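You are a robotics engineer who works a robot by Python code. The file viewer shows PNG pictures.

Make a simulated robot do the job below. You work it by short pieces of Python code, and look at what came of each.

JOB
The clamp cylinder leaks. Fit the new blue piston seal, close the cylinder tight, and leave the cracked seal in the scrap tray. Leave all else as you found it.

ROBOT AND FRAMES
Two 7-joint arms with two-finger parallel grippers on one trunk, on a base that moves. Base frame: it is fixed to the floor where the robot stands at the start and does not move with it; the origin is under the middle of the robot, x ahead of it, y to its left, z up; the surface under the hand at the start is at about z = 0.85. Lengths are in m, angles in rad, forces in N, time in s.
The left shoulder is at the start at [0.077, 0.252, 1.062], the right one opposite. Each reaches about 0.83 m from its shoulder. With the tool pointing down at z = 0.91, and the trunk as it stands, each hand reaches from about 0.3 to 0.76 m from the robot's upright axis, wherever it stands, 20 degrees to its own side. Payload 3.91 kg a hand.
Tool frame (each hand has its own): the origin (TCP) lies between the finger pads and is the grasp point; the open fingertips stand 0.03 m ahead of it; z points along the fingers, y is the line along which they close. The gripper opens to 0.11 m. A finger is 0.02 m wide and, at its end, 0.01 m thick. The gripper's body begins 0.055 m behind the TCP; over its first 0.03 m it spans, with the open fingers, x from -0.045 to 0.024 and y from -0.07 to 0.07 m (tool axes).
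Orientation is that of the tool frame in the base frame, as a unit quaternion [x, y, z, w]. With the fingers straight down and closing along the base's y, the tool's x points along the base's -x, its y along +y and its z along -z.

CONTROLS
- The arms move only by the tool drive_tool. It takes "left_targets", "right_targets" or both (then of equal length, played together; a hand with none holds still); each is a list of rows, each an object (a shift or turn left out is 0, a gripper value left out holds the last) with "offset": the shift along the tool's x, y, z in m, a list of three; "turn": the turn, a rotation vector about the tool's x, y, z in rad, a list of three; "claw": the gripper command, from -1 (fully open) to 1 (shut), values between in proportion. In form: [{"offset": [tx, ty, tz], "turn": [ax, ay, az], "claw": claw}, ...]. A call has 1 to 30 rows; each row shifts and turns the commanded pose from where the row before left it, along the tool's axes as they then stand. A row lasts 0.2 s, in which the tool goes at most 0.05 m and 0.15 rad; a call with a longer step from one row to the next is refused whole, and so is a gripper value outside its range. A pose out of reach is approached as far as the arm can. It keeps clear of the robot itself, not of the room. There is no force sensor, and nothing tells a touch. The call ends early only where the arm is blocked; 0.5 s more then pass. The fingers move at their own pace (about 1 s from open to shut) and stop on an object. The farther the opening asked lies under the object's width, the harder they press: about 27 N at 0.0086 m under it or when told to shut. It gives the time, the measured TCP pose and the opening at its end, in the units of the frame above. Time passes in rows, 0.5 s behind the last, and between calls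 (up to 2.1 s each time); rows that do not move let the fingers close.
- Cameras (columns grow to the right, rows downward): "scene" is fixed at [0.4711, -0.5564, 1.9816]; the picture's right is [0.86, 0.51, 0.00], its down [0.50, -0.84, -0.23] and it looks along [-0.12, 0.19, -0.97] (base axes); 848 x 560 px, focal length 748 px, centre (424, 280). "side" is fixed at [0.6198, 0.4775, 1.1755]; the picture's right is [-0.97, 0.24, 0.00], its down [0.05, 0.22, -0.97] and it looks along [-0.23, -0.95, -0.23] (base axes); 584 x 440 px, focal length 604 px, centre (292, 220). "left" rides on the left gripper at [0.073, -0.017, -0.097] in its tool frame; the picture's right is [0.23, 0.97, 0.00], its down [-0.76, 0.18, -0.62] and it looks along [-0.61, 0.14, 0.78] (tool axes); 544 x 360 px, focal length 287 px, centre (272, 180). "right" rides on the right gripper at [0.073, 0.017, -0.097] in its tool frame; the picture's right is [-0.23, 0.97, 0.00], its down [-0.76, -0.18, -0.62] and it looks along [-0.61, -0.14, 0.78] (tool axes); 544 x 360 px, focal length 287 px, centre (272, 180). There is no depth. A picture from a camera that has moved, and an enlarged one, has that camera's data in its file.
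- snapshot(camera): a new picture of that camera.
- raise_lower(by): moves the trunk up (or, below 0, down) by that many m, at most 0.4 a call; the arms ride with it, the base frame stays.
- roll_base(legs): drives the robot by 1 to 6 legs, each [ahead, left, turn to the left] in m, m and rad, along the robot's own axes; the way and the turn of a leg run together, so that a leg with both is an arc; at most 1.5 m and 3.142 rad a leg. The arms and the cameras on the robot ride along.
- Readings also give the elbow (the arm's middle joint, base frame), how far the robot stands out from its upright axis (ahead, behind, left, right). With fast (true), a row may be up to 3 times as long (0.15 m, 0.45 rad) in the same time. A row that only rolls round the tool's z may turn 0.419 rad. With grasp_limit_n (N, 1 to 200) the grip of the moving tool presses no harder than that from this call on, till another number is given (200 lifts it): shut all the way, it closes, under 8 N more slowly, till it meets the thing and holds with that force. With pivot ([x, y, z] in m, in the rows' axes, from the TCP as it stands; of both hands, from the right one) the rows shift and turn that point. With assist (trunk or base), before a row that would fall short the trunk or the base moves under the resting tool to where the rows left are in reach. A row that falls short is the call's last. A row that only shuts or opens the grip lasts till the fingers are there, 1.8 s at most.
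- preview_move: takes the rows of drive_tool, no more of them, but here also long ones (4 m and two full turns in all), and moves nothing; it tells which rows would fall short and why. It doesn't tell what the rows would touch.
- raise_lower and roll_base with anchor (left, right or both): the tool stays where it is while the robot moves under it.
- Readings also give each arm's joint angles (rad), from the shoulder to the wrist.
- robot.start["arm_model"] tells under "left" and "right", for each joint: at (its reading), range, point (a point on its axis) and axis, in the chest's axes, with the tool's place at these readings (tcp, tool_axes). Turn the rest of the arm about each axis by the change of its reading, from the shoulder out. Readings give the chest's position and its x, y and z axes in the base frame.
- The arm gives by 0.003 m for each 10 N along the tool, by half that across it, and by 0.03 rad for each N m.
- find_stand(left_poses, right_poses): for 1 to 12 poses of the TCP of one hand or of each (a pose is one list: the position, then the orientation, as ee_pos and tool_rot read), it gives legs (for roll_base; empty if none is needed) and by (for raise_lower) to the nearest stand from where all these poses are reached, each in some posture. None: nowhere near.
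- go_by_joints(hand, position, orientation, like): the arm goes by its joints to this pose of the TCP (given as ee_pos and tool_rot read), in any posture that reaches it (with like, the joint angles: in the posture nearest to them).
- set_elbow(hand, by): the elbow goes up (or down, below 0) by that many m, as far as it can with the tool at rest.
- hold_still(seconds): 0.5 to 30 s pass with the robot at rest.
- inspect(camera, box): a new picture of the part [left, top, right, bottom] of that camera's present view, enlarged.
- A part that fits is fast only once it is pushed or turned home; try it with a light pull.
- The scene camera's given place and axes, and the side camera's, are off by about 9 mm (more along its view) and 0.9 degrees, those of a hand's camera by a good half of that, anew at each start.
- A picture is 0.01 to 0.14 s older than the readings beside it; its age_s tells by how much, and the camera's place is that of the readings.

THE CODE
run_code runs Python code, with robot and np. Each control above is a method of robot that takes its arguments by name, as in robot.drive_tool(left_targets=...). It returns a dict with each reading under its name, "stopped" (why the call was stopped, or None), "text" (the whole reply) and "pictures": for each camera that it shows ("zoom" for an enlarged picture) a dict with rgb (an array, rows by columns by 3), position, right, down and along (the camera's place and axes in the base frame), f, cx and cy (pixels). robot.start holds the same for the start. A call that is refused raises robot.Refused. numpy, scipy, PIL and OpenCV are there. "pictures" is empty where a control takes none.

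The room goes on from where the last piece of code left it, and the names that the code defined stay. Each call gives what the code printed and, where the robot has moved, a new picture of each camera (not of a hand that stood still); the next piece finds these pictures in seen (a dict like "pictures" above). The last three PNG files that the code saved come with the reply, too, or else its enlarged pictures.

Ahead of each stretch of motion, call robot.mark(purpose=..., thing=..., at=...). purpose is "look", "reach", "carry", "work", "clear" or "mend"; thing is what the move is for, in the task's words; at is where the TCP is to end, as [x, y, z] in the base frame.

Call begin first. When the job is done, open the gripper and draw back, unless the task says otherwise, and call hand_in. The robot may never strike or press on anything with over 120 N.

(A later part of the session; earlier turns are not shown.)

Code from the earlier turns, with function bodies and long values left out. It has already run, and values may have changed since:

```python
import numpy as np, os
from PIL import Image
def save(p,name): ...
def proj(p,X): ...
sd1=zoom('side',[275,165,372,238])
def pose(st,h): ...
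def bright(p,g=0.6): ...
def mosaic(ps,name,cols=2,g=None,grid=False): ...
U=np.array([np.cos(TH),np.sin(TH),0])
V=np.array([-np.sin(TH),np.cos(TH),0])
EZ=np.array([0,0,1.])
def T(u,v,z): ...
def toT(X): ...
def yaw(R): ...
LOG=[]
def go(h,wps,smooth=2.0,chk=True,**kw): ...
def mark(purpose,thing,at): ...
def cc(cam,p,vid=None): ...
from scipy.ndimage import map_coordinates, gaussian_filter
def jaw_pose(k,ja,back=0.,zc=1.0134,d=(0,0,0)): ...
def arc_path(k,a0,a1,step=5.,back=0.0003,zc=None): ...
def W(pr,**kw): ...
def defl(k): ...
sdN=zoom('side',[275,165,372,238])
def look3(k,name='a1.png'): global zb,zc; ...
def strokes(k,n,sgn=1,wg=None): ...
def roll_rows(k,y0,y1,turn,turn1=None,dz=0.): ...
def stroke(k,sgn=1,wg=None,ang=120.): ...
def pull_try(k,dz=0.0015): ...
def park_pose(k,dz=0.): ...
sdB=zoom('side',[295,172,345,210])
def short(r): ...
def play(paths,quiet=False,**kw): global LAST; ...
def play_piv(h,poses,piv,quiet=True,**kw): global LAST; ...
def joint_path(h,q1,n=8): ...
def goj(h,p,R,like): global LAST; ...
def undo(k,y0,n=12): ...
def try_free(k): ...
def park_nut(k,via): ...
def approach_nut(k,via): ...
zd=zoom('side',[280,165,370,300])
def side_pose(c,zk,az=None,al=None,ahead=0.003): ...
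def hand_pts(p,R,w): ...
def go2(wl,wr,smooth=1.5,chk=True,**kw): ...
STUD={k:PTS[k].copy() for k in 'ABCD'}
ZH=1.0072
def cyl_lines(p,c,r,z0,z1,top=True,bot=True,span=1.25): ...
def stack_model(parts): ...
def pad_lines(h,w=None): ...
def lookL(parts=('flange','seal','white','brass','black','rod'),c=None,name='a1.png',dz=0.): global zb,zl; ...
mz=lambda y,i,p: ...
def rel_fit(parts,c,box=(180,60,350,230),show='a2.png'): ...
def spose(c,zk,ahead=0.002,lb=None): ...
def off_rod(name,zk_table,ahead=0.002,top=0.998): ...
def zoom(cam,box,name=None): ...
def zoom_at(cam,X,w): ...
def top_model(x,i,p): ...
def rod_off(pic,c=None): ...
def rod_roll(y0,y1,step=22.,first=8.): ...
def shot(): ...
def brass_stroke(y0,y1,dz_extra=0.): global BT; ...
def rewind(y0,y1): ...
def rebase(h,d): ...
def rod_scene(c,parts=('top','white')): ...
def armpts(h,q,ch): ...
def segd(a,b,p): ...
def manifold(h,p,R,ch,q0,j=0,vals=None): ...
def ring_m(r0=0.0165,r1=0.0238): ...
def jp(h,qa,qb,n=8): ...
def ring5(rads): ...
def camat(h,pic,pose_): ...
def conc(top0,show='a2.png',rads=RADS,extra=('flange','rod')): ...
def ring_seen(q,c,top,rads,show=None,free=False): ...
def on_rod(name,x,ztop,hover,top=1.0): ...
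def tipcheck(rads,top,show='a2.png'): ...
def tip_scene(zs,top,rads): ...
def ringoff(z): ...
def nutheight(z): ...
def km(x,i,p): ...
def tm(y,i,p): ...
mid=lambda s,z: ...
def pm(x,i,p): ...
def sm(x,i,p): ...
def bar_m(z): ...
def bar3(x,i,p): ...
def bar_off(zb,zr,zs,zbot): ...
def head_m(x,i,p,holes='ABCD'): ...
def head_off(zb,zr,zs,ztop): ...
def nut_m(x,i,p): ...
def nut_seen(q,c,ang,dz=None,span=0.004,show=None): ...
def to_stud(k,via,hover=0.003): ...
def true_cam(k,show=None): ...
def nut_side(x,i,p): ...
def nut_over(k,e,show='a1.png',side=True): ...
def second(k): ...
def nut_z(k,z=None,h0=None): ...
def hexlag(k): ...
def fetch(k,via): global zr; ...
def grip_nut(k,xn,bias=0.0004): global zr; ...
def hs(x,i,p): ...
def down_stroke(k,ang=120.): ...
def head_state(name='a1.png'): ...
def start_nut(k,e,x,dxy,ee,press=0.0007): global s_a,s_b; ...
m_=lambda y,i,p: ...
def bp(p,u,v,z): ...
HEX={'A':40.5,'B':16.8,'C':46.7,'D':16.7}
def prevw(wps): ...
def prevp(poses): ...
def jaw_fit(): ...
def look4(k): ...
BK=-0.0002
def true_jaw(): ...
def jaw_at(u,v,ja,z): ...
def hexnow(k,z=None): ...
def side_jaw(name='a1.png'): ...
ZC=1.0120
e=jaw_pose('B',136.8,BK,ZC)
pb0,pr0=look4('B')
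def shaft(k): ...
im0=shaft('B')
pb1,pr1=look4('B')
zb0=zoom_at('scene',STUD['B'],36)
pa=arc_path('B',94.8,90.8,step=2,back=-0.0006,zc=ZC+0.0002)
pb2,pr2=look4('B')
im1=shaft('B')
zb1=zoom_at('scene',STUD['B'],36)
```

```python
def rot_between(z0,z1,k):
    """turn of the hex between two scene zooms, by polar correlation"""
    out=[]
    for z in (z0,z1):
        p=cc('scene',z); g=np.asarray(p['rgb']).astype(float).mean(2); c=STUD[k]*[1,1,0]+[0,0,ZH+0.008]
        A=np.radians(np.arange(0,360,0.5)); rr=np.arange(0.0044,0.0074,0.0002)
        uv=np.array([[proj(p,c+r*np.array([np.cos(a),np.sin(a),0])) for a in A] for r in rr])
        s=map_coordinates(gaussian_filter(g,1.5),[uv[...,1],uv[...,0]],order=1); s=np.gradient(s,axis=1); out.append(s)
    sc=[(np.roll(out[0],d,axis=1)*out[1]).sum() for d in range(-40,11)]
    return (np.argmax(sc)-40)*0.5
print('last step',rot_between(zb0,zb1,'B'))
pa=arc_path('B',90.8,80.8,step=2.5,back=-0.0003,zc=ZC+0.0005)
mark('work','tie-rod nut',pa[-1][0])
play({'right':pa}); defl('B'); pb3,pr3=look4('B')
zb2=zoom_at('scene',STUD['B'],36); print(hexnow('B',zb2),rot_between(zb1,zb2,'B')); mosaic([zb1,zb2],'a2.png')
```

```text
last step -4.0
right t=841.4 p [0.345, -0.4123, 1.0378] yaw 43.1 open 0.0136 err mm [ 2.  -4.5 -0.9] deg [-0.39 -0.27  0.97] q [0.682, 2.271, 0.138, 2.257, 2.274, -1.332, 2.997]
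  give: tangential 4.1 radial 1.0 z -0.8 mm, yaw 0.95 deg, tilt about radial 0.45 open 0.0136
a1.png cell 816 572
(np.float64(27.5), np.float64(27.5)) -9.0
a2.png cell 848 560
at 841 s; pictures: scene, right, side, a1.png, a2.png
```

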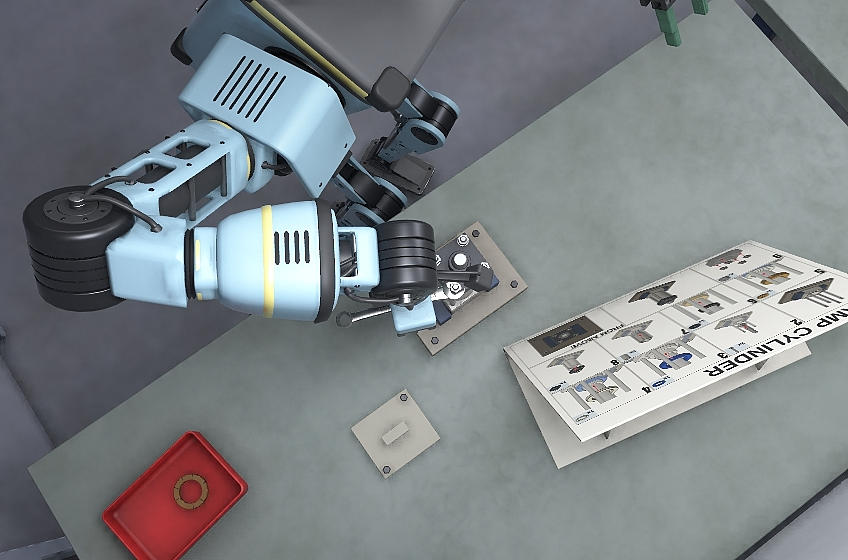

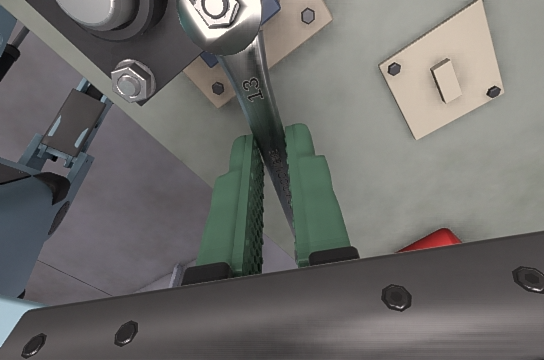

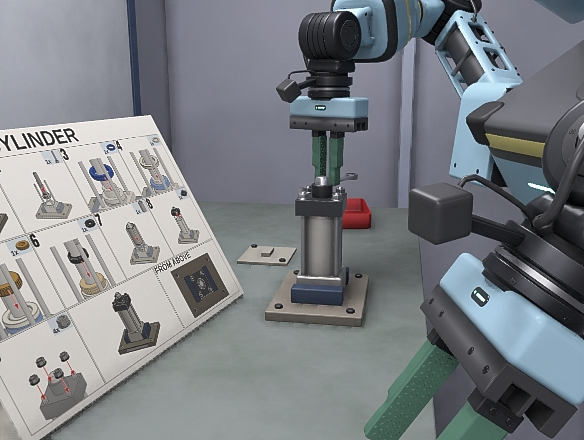

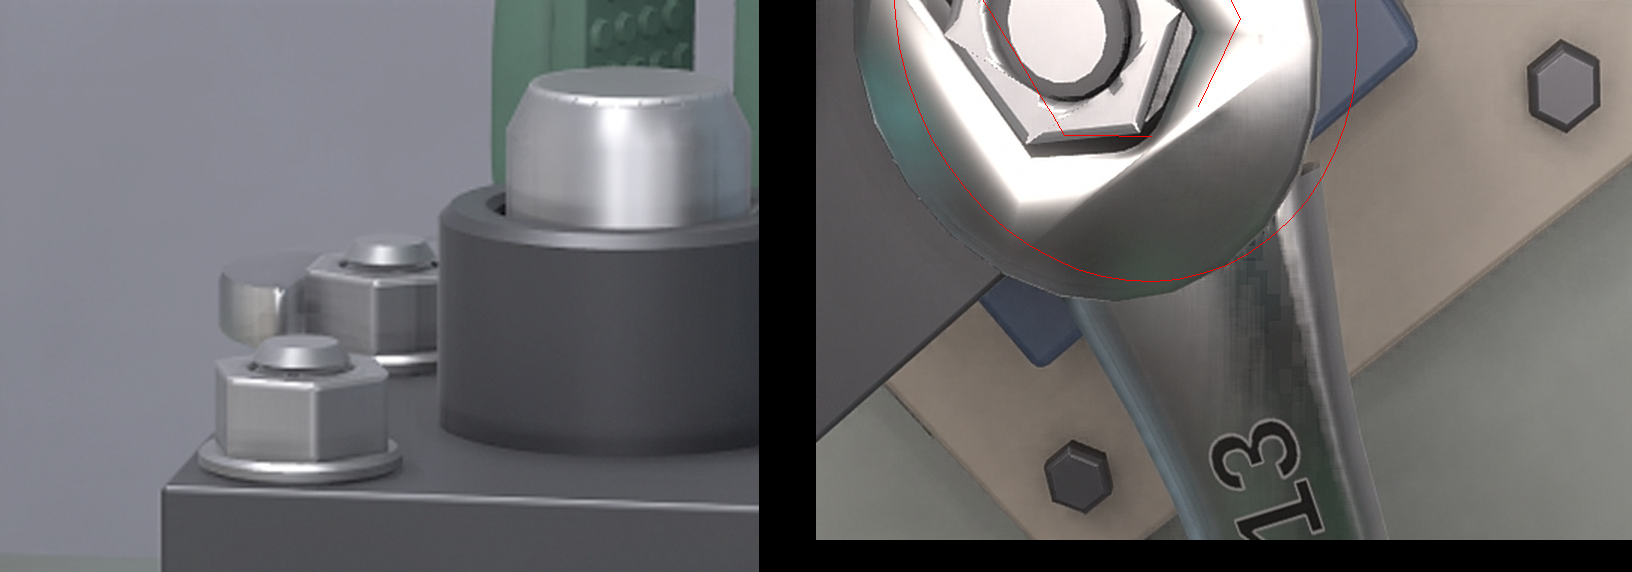

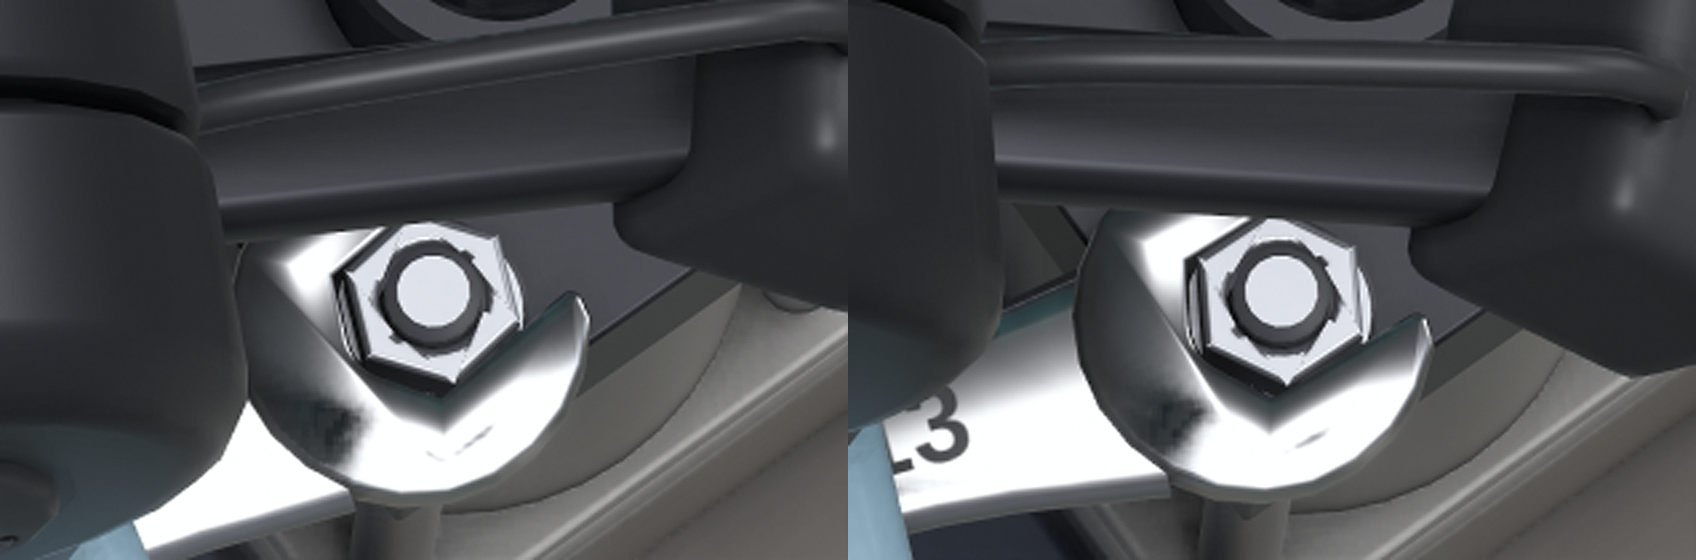

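```python
def crop(p,box,s=3):
    return np.asarray(Image.fromarray(np.asarray(p['rgb']).astype(np.uint8)).crop(box).resize(((box[2]-box[0])*s,(box[3]-box[1])*s),Image.BICUBIC))
for nm,p in (('pb0',pb0),('pb1',pb1),('pb2',pb2),('pb3',pb3)):
    g=np.asarray(p['rgb']).astype(float).mean(2); col=g[262:300,312:332].mean(1); print(nm,np.round(col).astype(int).tolist())
# which stored side-camera zooms exist?
found=[]
def scan(o,nm,d=0):
    if isinstance(o,dict):
        if 'rgb' in o and 'position' in o:
            if np.linalg.norm(np.array(o['position'])-[0.62,0.4775,1.1755])<0.03 and o['f']>1000: found.append((nm,o))
        elif d<3:
            for k,v in list(o.items()): scan(v,nm+'.'+str(k),d+1)
    elif isinstance(o,(list,tuple)) and d<3 and len(o)<100:
        for i,v in enumerate(o): scan(v,nm+'[%d]'%i,d+1)
for k,v in list(globals().items()):
    if not k.startswith('_') and k not in('found','LOG'): scan(v,k)
for nm,o in found:
    u,v=proj(o,T(0,0,ZH)); print(nm,round(o['f']),round(u),round(v))
```

```text
pb0 [43, 44, 42, 38, 34, 29, 28, 26, 30, 46, 66, 90, 105, 116, 125, 115, 84, 50, 32, 34, 34, 36, 35, 33, 31, 31, 33, 38, 43, 47, 48, 50, 51, 53, 54, 55, 57, 57]
pb1 [37, 37, 37, 36, 36, 33, 30, 30, 34, 48, 64, 91, 113, 131, 140, 130, 98, 61, 39, 37, 34, 36, 36, 35, 32, 30, 30, 36, 43, 49, 50, 53, 54, 57, 57, 58, 59, 60]
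pb2 [38, 39, 38, 38, 36, 32, 30, 30, 35, 48, 64, 91, 113, 132, 141, 130, 100, 63, 41, 37, 34, 35, 36, 33, 31, 29, 30, 36, 44, 50, 51, 54, 56, 57, 58, 58, 60, 60]
pb3 [43, 44, 43, 42, 39, 35, 33, 32, 37, 51, 68, 96, 120, 138, 148, 136, 103, 65, 41, 38, 34, 37, 37, 35, 32, 29, 29, 36, 45, 50, 51, 54, 55, 57, 58, 58, 59, 60]
p 8023 483 323
Z.fL 2128 -189 664
Z.fR 2942 308 627
Z.a3 7599 51 423
sd1 3639 291 203
sd2 3639 622 -98
sd3 2942 308 -225
sdc1 3639 803 -339
sdc2 3639 1314 594
sdf 3362 -399 660
sdf2 3639 351 594
z 9671 505 -1906
zb 4412 301 246
zd 1970 286 110
pics[0] 3911 391 -574
a1 5883 441 -1103
sdN 3639 291 203
z1 2418 1293 -406
z2 2198 849 -132
sdB 6999 330 308
pb 8023 138 243
zf 5910 300 -356
s7[0] 5883 441 -1103
a2 5883 441 -1103
res[4] 4666 445 -34
s0[0] 5883 441 -1103
s1[0] 5883 441 -1103
s2[0] 5883 441 -1103
s3[0] 5883 441 -1103
s4[0] 5883 441 -1103
s5[0] 5883 441 -1103
s6[0] 5883 441 -1103
s8[0] 5883 441 -1103
s9[0] 5883 441 -1103
s10[0] 5883 441 -1103
zb_ 4666 445 -34
sA 5018 427 -825
sB 5018 427 -825
P3[0] 5043 303 -295
s_a 7822 483 370
s_b 7822 483 370
zz 5883 811 134
pb0 8023 483 323
pb1 8023 483 323
pb2 8023 483 323
pb3 8023 483 323
pb4 8023 98 230
at 841 s; pictures: none, as the robot has not moved
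```

```python
mosaic([bright(x,0.7) for x in (sd1,sdN,sdB,s_a,s_b,zd)],'a1.png',cols=3)
for l in LOG:
    if 46<l['time_s']<125:
        t,R=pose(l,'right'); print('%.1f'%l['time_s'],np.round(toT(t)*1000,1),'%.1f'%yaw(R),l['right_opening'],l['right_joint angles'][6])
```

```text
a1.png cell 584 440
46.9 [  23.3  -31.3 1049.1] 243.2 0.0191 -0.202
48.0 [  23.   -28.9 1039.4] 243.2 0.0191 -0.194
48.7 [  23.5  -27.9 1038.4] 243.2 0.0127 -0.194
50.3 [  28.   -21.2 1038.6] 351.6 0.0127 -2.044
57.8 [  29.2  -21.9 1039.8] 351.3 0.0127 -2.032
65.4 [  27.5  -22.7 1040.9] 351.3 0.0127 -2.039
73.5 [  28.5  -22.  1041.7] 351.6 0.0127 -2.035
81.1 [  28.4  -21.6 1042.9] 351.6 0.0127 -2.037
88.9 [  29.7  -22.8 1042.6] 351.5 0.0127 -2.035
96.5 [  27.2  -23.7 1043.7] 351.5 0.0127 -2.04
97.0 [  29.1  -22.5 1044.8] 351.3 0.0127 -2.039
101.6 [  34.9 -246.8  883.8] 246.5 0.0127 -0.845
102.1 [  35.8 -245.6  882.3] 246.5 0.0127 -0.846
102.6 [  35.6 -245.6  882.2] 246.5 0.0194 -0.846
104.5 [  12.2 -160.8 1029. ] 217.0 0.0194 0.086
108.9 [ -26.7  -24.4 1046.3] 183.9 0.0194 0.829
110.0 [ -28.8  -27.6 1038.6] 183.9 0.0194 0.836
111.8 [ -21.4  -29.4 1039.3] 261.4 0.012 -0.438
119.4 [ -22.9  -28.7 1039.9] 261.6 0.012 -0.44
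at 841 s; pictures: a1.png
```

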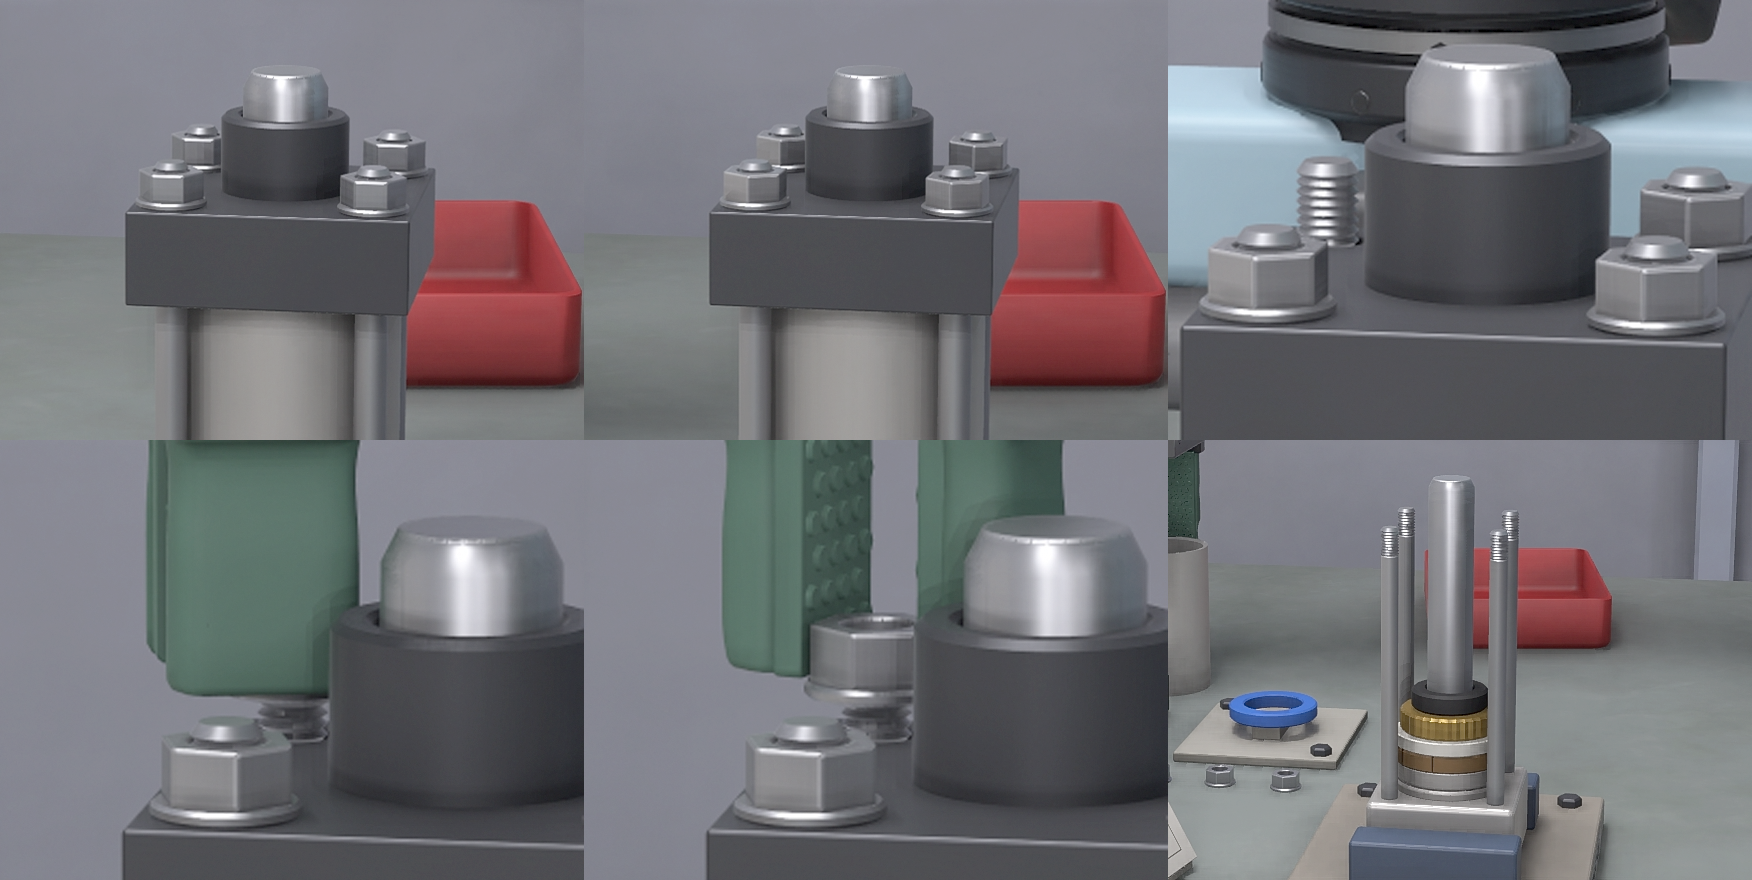

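```python
from scipy.ndimage import shift as ndshift
def vshift(a,b,box):
    x0,y0,x1,y1=box; A=np.asarray(a['rgb']).astype(float).mean(2); B=np.asarray(b['rgb']).astype(float).mean(2)
    def n(x): x=np.gradient(gaussian_filter(x,0.7),axis=0)[y0:y1,x0:x1]; return x/np.linalg.norm(x)
    ds=np.arange(-1.5,1.51,0.02); nb=n(B); s=[(n(ndshift(A[:, :],(d,0),order=3))*nb).sum() for d in ds]
    return round(ds[int(np.argmax(s))],2),round(max(s),3)
def cut(p,box,m=12):
    x0,y0,x1,y1=box; return dict(rgb=np.asarray(p['rgb'])[y0-m:y1+m,x0-m:x1+m]),(m,m,m+x1-x0,m+y1-y0)
for nm,box in dict(C=(145,202,200,213),D=(345,207,400,218),A=(385,170,422,178),studC=(158,157,186,168),studD=(358,162,386,173),head=(150,296,400,318),boss=(235,120,335,135),rod=(260,62,312,74)).items():
    a,bx=cut(sd1,box); b,_=cut(sdN,box); print(nm,vshift(a,b,bx))
for nm,box in dict(B=(305,270,335,288),head=(140,370,500,386)).items():
    a,bx=cut(pb0,box); b,_=cut(pb3,box); print('now',nm,vshift(a,b,bx))
Image.fromarray(np.vstack([crop(sd1,(130,110,440,230),5),crop(sdN,(130,110,440,230),5)])).save('a1.png')
```

```text
C (np.float64(-0.38), np.float64(0.979))
D (np.float64(-0.36), np.float64(0.978))
A (np.float64(-0.3), np.float64(0.931))
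studC (np.float64(0.0), np.float64(0.961))
studD (np.float64(-0.04), np.float64(0.948))
head (np.float64(-0.22), np.float64(0.977))
boss (np.float64(-0.24), np.float64(0.993))
rod (np.float64(-0.06), np.float64(0.962))
now B (np.float64(0.28), np.float64(0.98))
now head (np.float64(-0.02), np.float64(0.998))
at 841 s; pictures: a1.png
```

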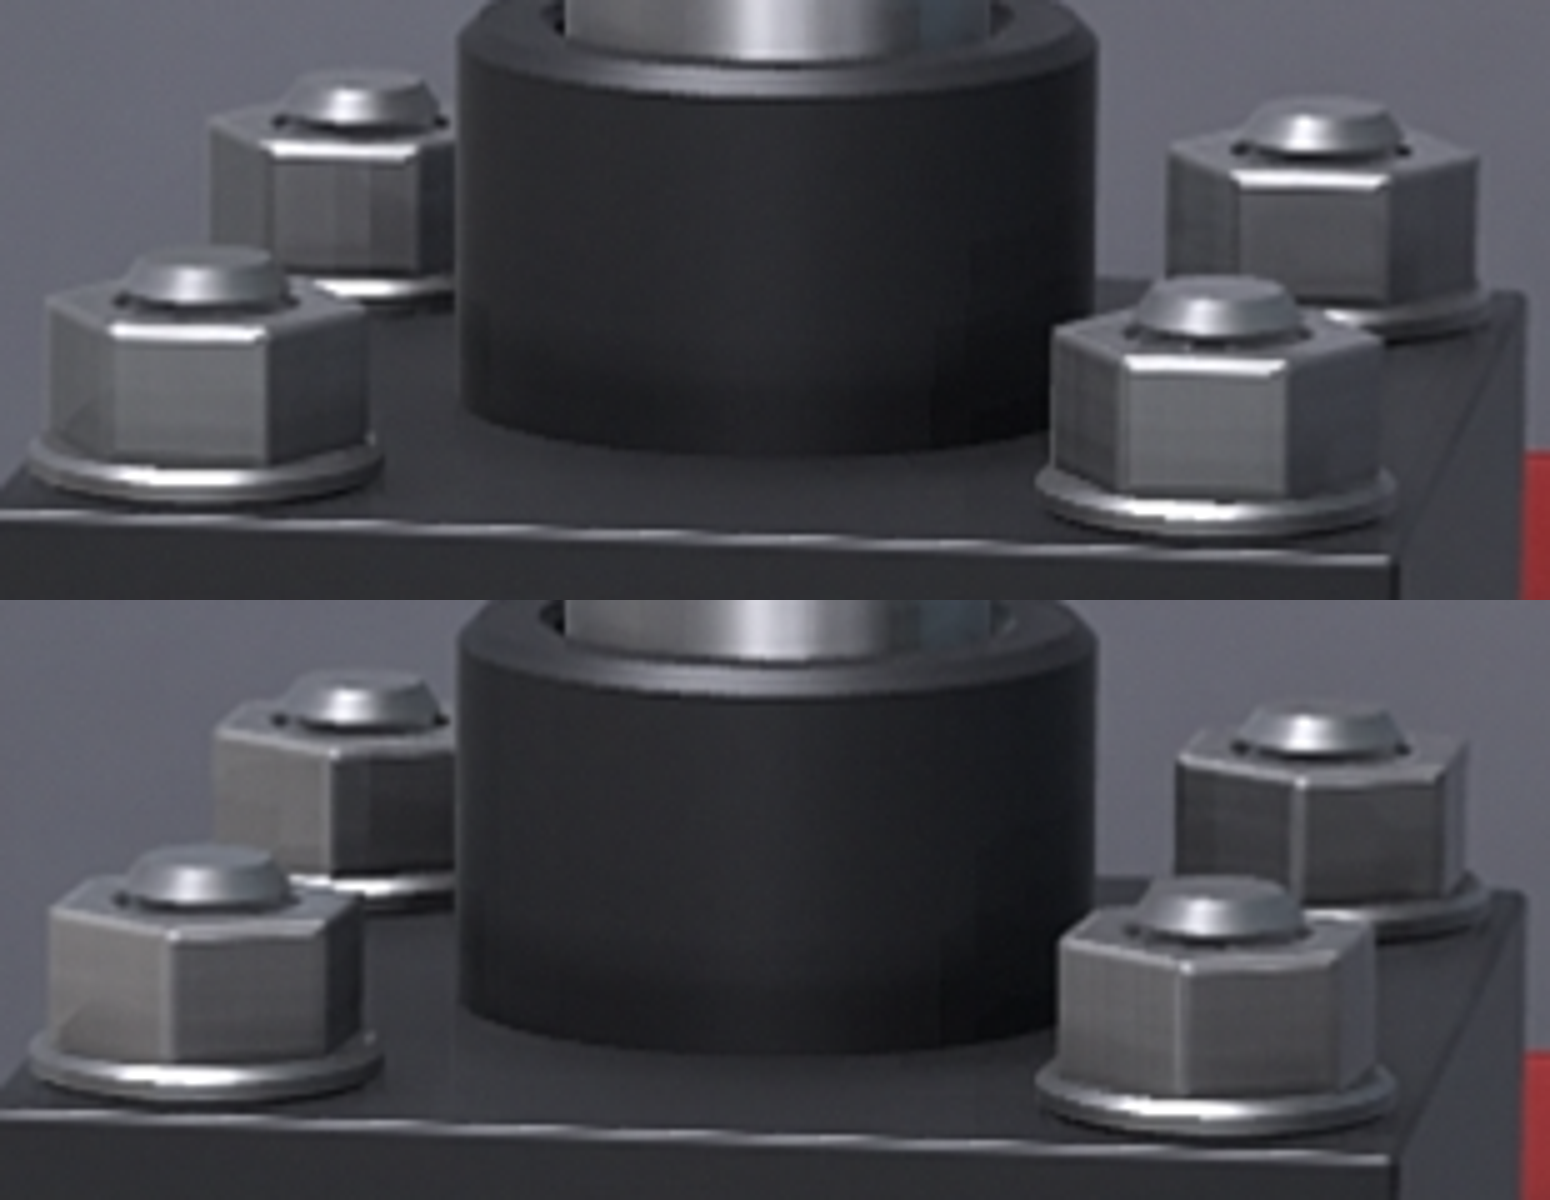

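```python
k_=sd1['f']/604; x0=292-sd1['cx']/k_; y0=220-sd1['cy']/k_; BOX1=[x0,y0,x0+584/k_,y0+440/k_]; print(BOX1)
REG=dict(C=(145,202,200,213),D=(345,207,400,218),A=(385,170,422,178),B=(203,164,220,172),studC=(158,157,186,168),studD=(358,162,386,173),headL=(135,296,260,318),headR=(280,296,400,318),boss=(235,120,335,135),rod=(260,62,312,74))
def heights():
    z=zoom('side',[round(x) for x in BOX1]); assert abs(z['f']-sd1['f'])<2 and abs(z['cy']-sd1['cy'])<0.5,(z['f'],z['cy'],sd1['cy'])
    for nm,box in REG.items():
        a,bx=cut(sd1,box); b,_=cut(z,box); d,s=vshift(a,b,bx); print(nm,'%.3f mm (%.2f)'%(-d/4.45,s),end='; ')
    print(); return z
zN=heights(); defl('B'); zb3=zoom_at('scene',STUD['B'],36); print(rot_between(zb2,zb3,'B'))
Image.fromarray(np.vstack([crop(sd1,(130,110,440,230),5),crop(zN,(130,110,440,230),5)])).save('a1.png')
```

```text
[275.00414937759336, 164.99585062240664, 371.9336099585062, 238.0248962655602]
C 0.004 mm (0.99); D -0.027 mm (0.98); A -0.000 mm (0.91); B 0.013 mm (0.99); studC -0.009 mm (0.80); studD -0.004 mm (0.88); headL 0.013 mm (0.99); headR -0.031 mm (0.96); boss -0.018 mm (0.99); rod -0.135 mm (0.81); 
  give: tangential 4.1 radial 1.0 z -0.8 mm, yaw 0.95 deg, tilt about radial 0.45 open 0.0136
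0.0
at 841 s; pictures: a1.png
```

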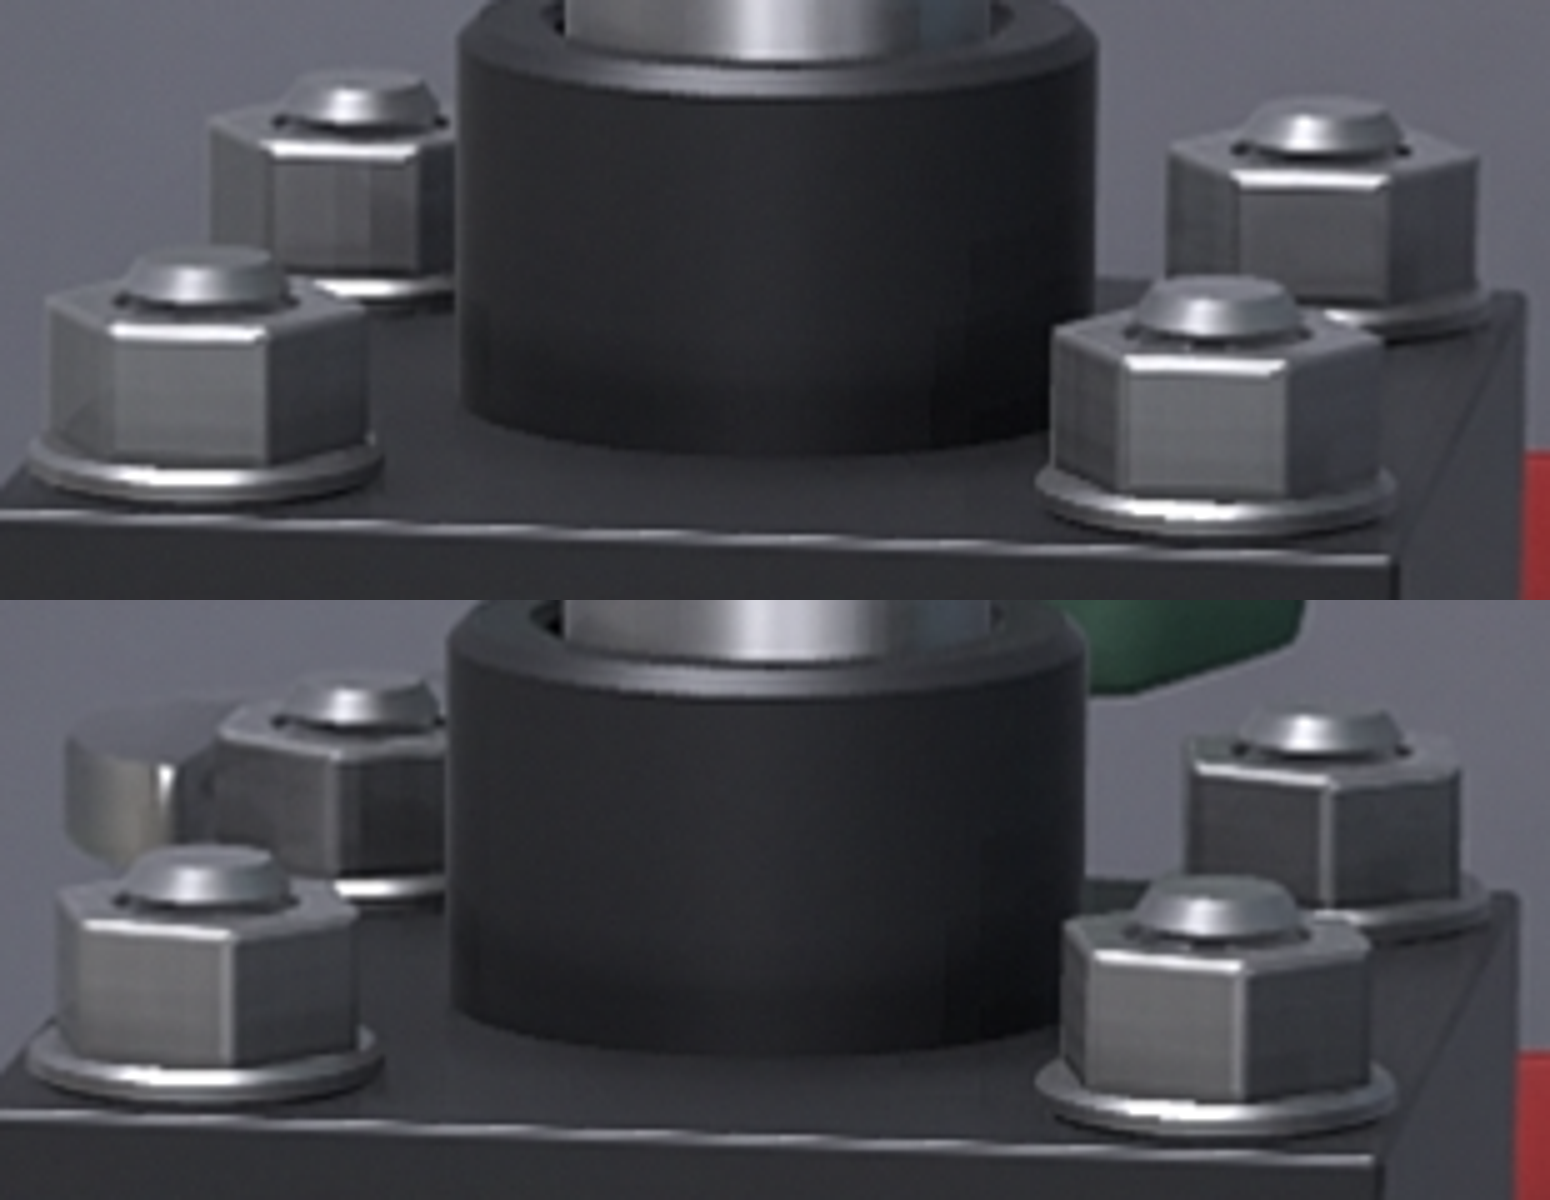

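```python
def lead_pose(k,ja,lead,back=-0.0003,zc=None):
    """hand square to a spanner at ja, but aimed 'lead' m further clockwise"""
    p,R=jaw_pose(k,ja,back,ZC+0.0004 if zc is None else zc); rad=(p-STUD[k])*[1,1,0]; rad/=np.linalg.norm(rad)
    return p-lead*np.cross(EZ,rad),R
pa=[lead_pose('B',a,l) for a,l in zip(np.linspace(80.8,74.5,5)[1:],np.linspace(0,0.0042,5)[1:])]
print(prevp(pa))
mark('work','tie-rod nut',pa[-1][0])
play({'right':pa}); defl('B'); pb4,pr4=look4('B')
zb3=zoom_at('scene',STUD['B'],36); print(hexnow('B',zb3),rot_between(zb2,zb3,'B')); mosaic([zb2,zb3],'a2.png')
```

```text
every row is in reach
right t=842.5 p [0.339, -0.4049, 1.037] yaw 36.5 open 0.0135 err mm [ 3.1 -5.6 -1.6] deg [-0.66 -0.57  0.67] q [0.714, 2.456, 0.033, 2.286, 2.391, -1.185, 3.0]
  give: tangential 7.0 radial 0.8 z -0.8 mm, yaw 0.60 deg, tilt about radial 0.89 open 0.0135
a1.png cell 816 572
(np.float64(20.5), np.float64(19.9)) -7.5
a2.png cell 848 560
at 842 s; pictures: scene, right, side, a1.png, a2.png
```

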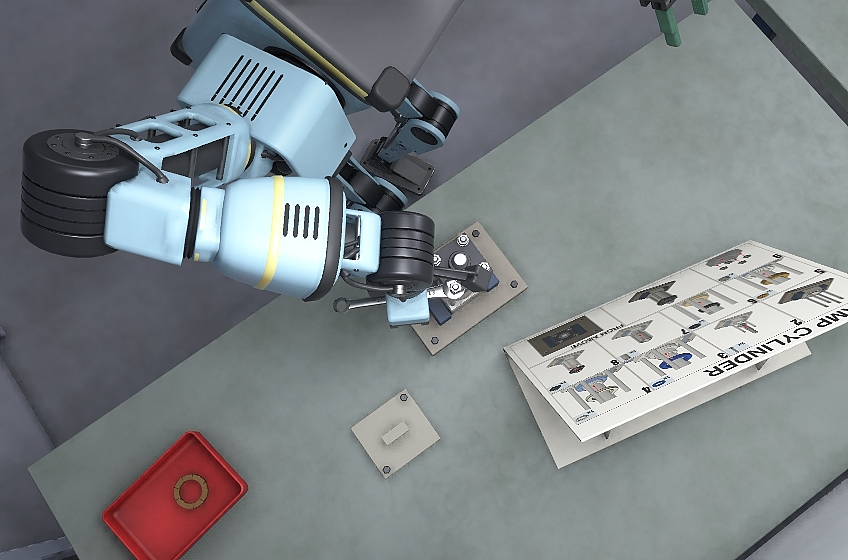

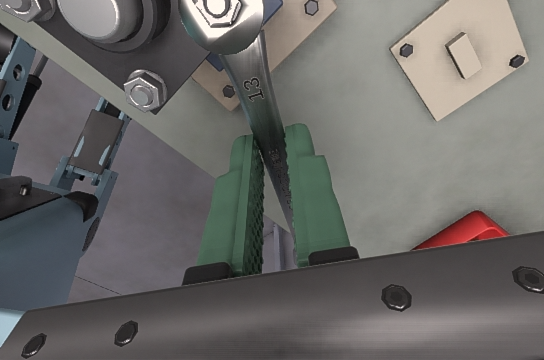

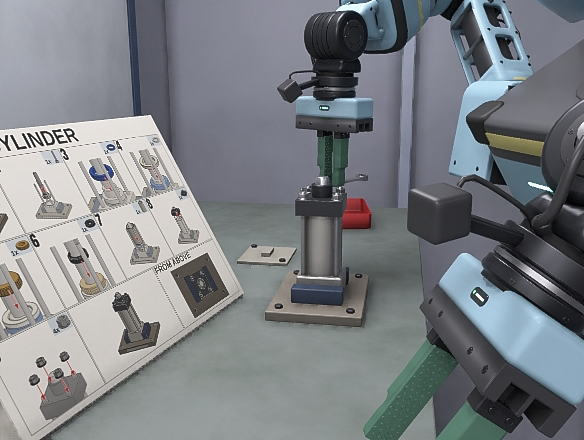

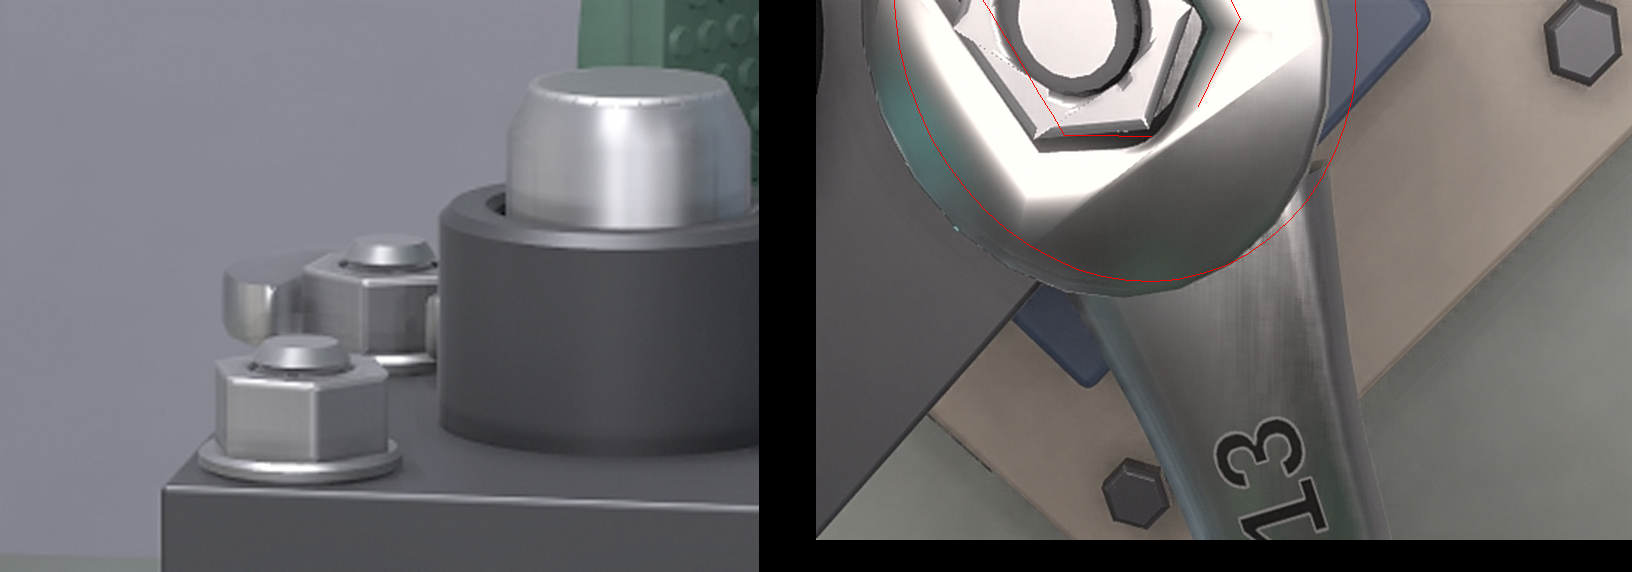

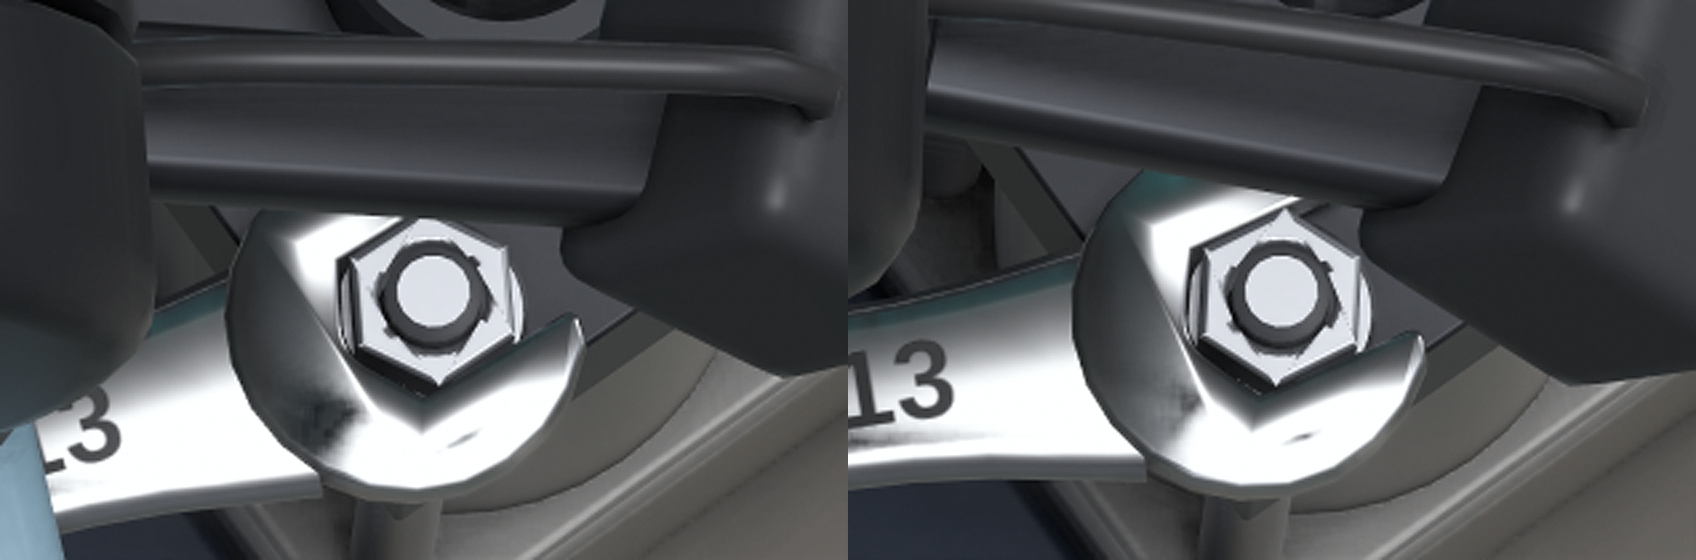

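```python
pa=[lead_pose('B',74.5,l) for l in (0.0052,0.0062,0.0072)]
print(prevp(pa))
mark('work','tie-rod nut',pa[-1][0])
play({'right':pa}); defl('B'); pb5,pr5=look4('B')
zb4=zoom_at('scene',STUD['B'],36); print(hexnow('B',zb4),rot_between(zb3,zb4,'B')); mosaic([zb3,zb4],'a2.png')
```

```text
every row is in reach
right t=843.2 p [0.3384, -0.4039, 1.0376] yaw 36.0 open 0.0134 err mm [ 4.3 -7.  -1. ] deg [-0.77 -0.61  0.2 ] q [0.714, 2.463, 0.037, 2.292, 2.395, -1.183, 3.011]
  give: tangential 8.2 radial 0.9 z -0.6 mm, yaw 0.14 deg, tilt about radial 0.99 open 0.0134
a1.png cell 816 572
(np.float64(20.0), np.float64(20.0)) -1.0
a2.png cell 848 560
at 843 s; pictures: scene, side, a1.png, a2.png
```

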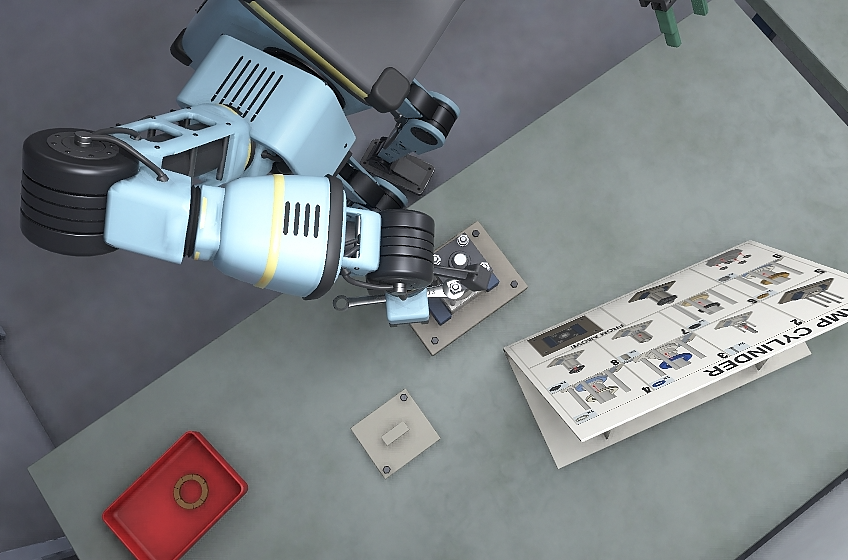

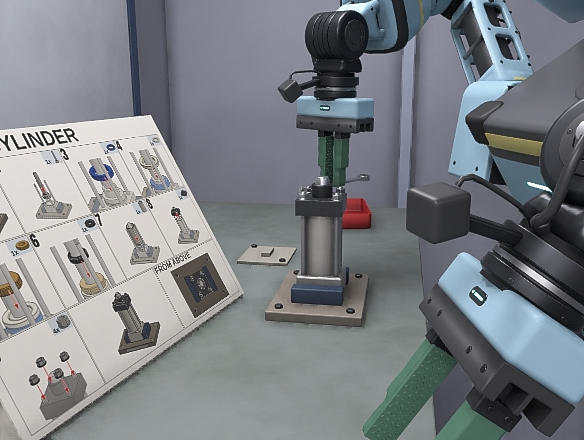

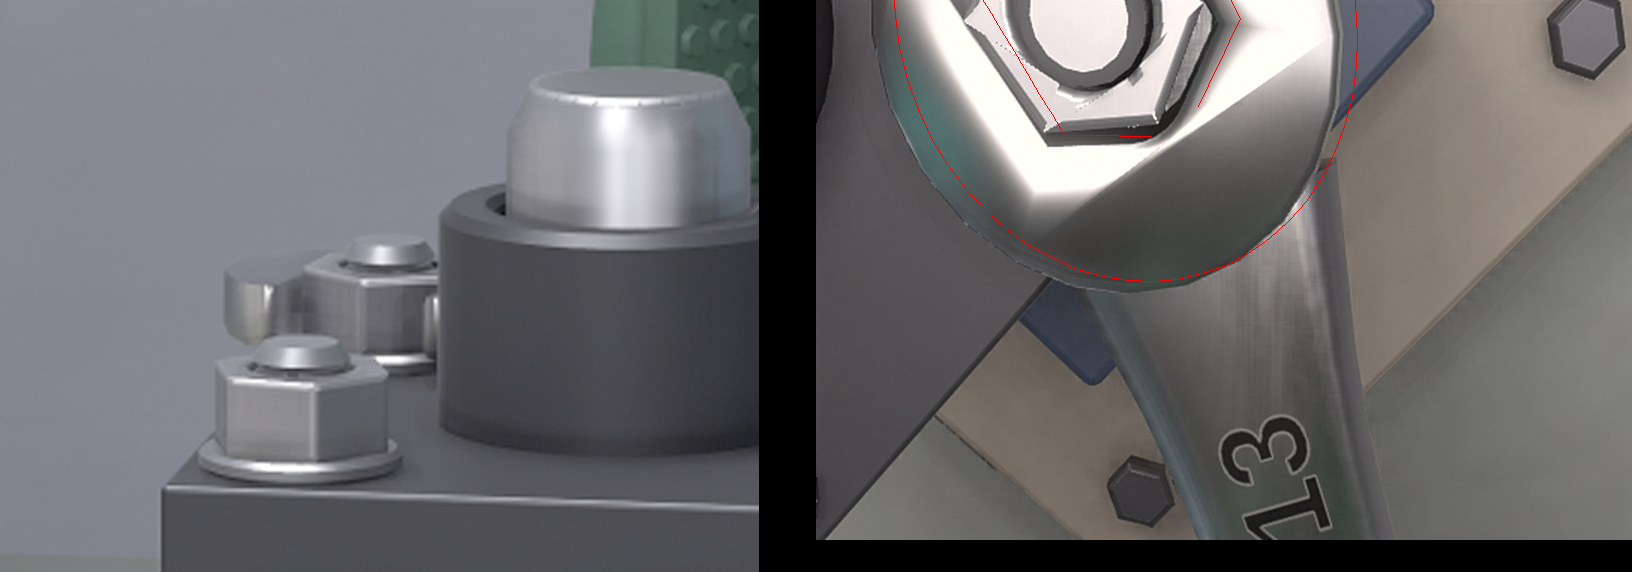

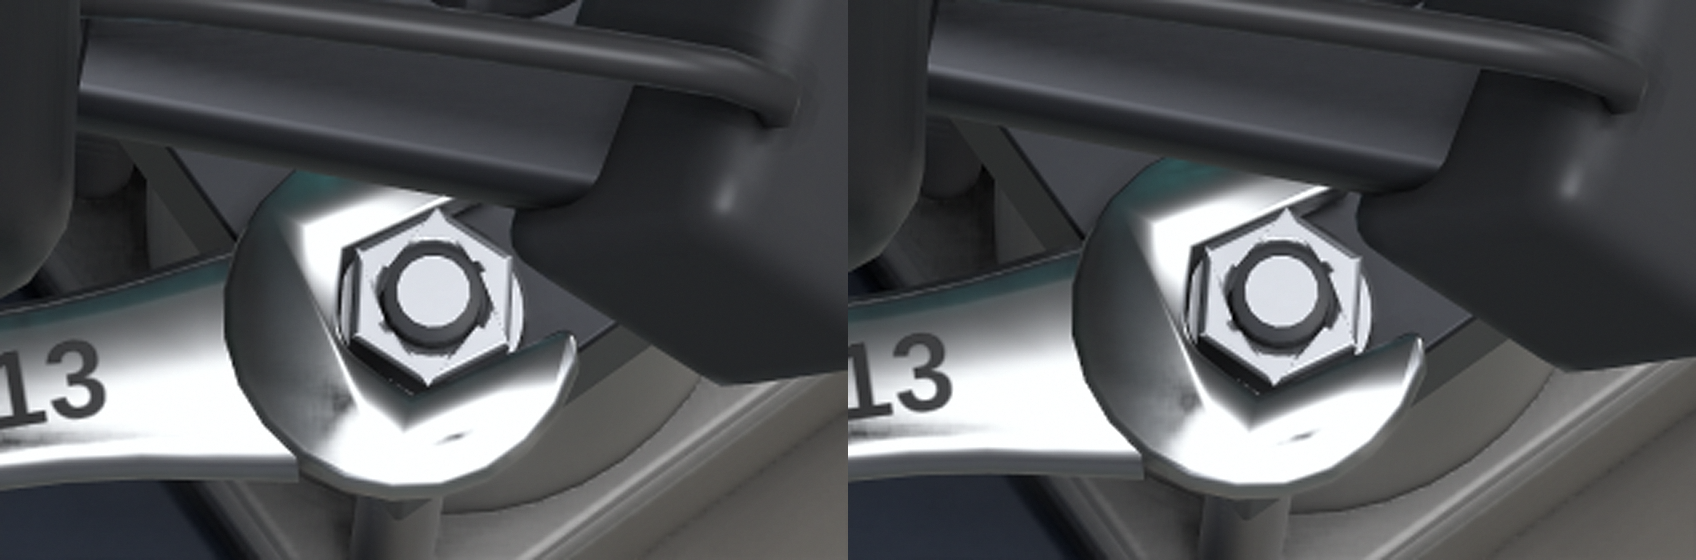

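```python
HEX['B']=19.5
e0=jaw_pose('B',79,0.015,ZC+0.001)
mark('clear','tie-rod nut',e0[0])
go('right',[W(jaw_pose('B',78.5,0.001,ZC+0.0004),v=0.004),W(e0,v=0.005)],smooth=1.2)
defl('B'); zb5=zoom_at('scene',STUD['B'],36); print('spring back',rot_between(zb4,zb5,'B'),hexnow('B',zb5)); mosaic([zb4,zb5],'a2.png')
y,im=jaw_fit(); print(y[:2]*1000,np.degrees(y[2])); save(im,'a1.png'); zN=heights()
```

```text
right t=845.0 p [0.3336, -0.4204, 1.0379] yaw 40.1 open 0.0132 err mm [ 0.7 -1.4 -1.3] deg [ 0.22  0.08 -0.17] q [0.761, 2.365, 0.007, 2.274, 2.342, -1.265, 2.943]
  give: tangential 1.1 radial 1.4 z -1.0 mm, yaw -0.25 deg, tilt about radial -0.11 open 0.0132
spring back 2.5 (np.float64(14.999999999999998), np.float64(21.1))
a2.png cell 848 560
[ 0.06629832 -0.03892096] 1.7597835362833738
C 0.004 mm (0.99); D -0.022 mm (0.99); A -0.000 mm (0.90); B 0.013 mm (0.99); studC -0.004 mm (0.95); studD -0.000 mm (0.88); headL 0.018 mm (0.99); headR -0.036 mm (0.95); boss -0.018 mm (0.99); rod -0.099 mm (0.76);
at 845 s; pictures: scene, right, side, a2.png, a1.png
```

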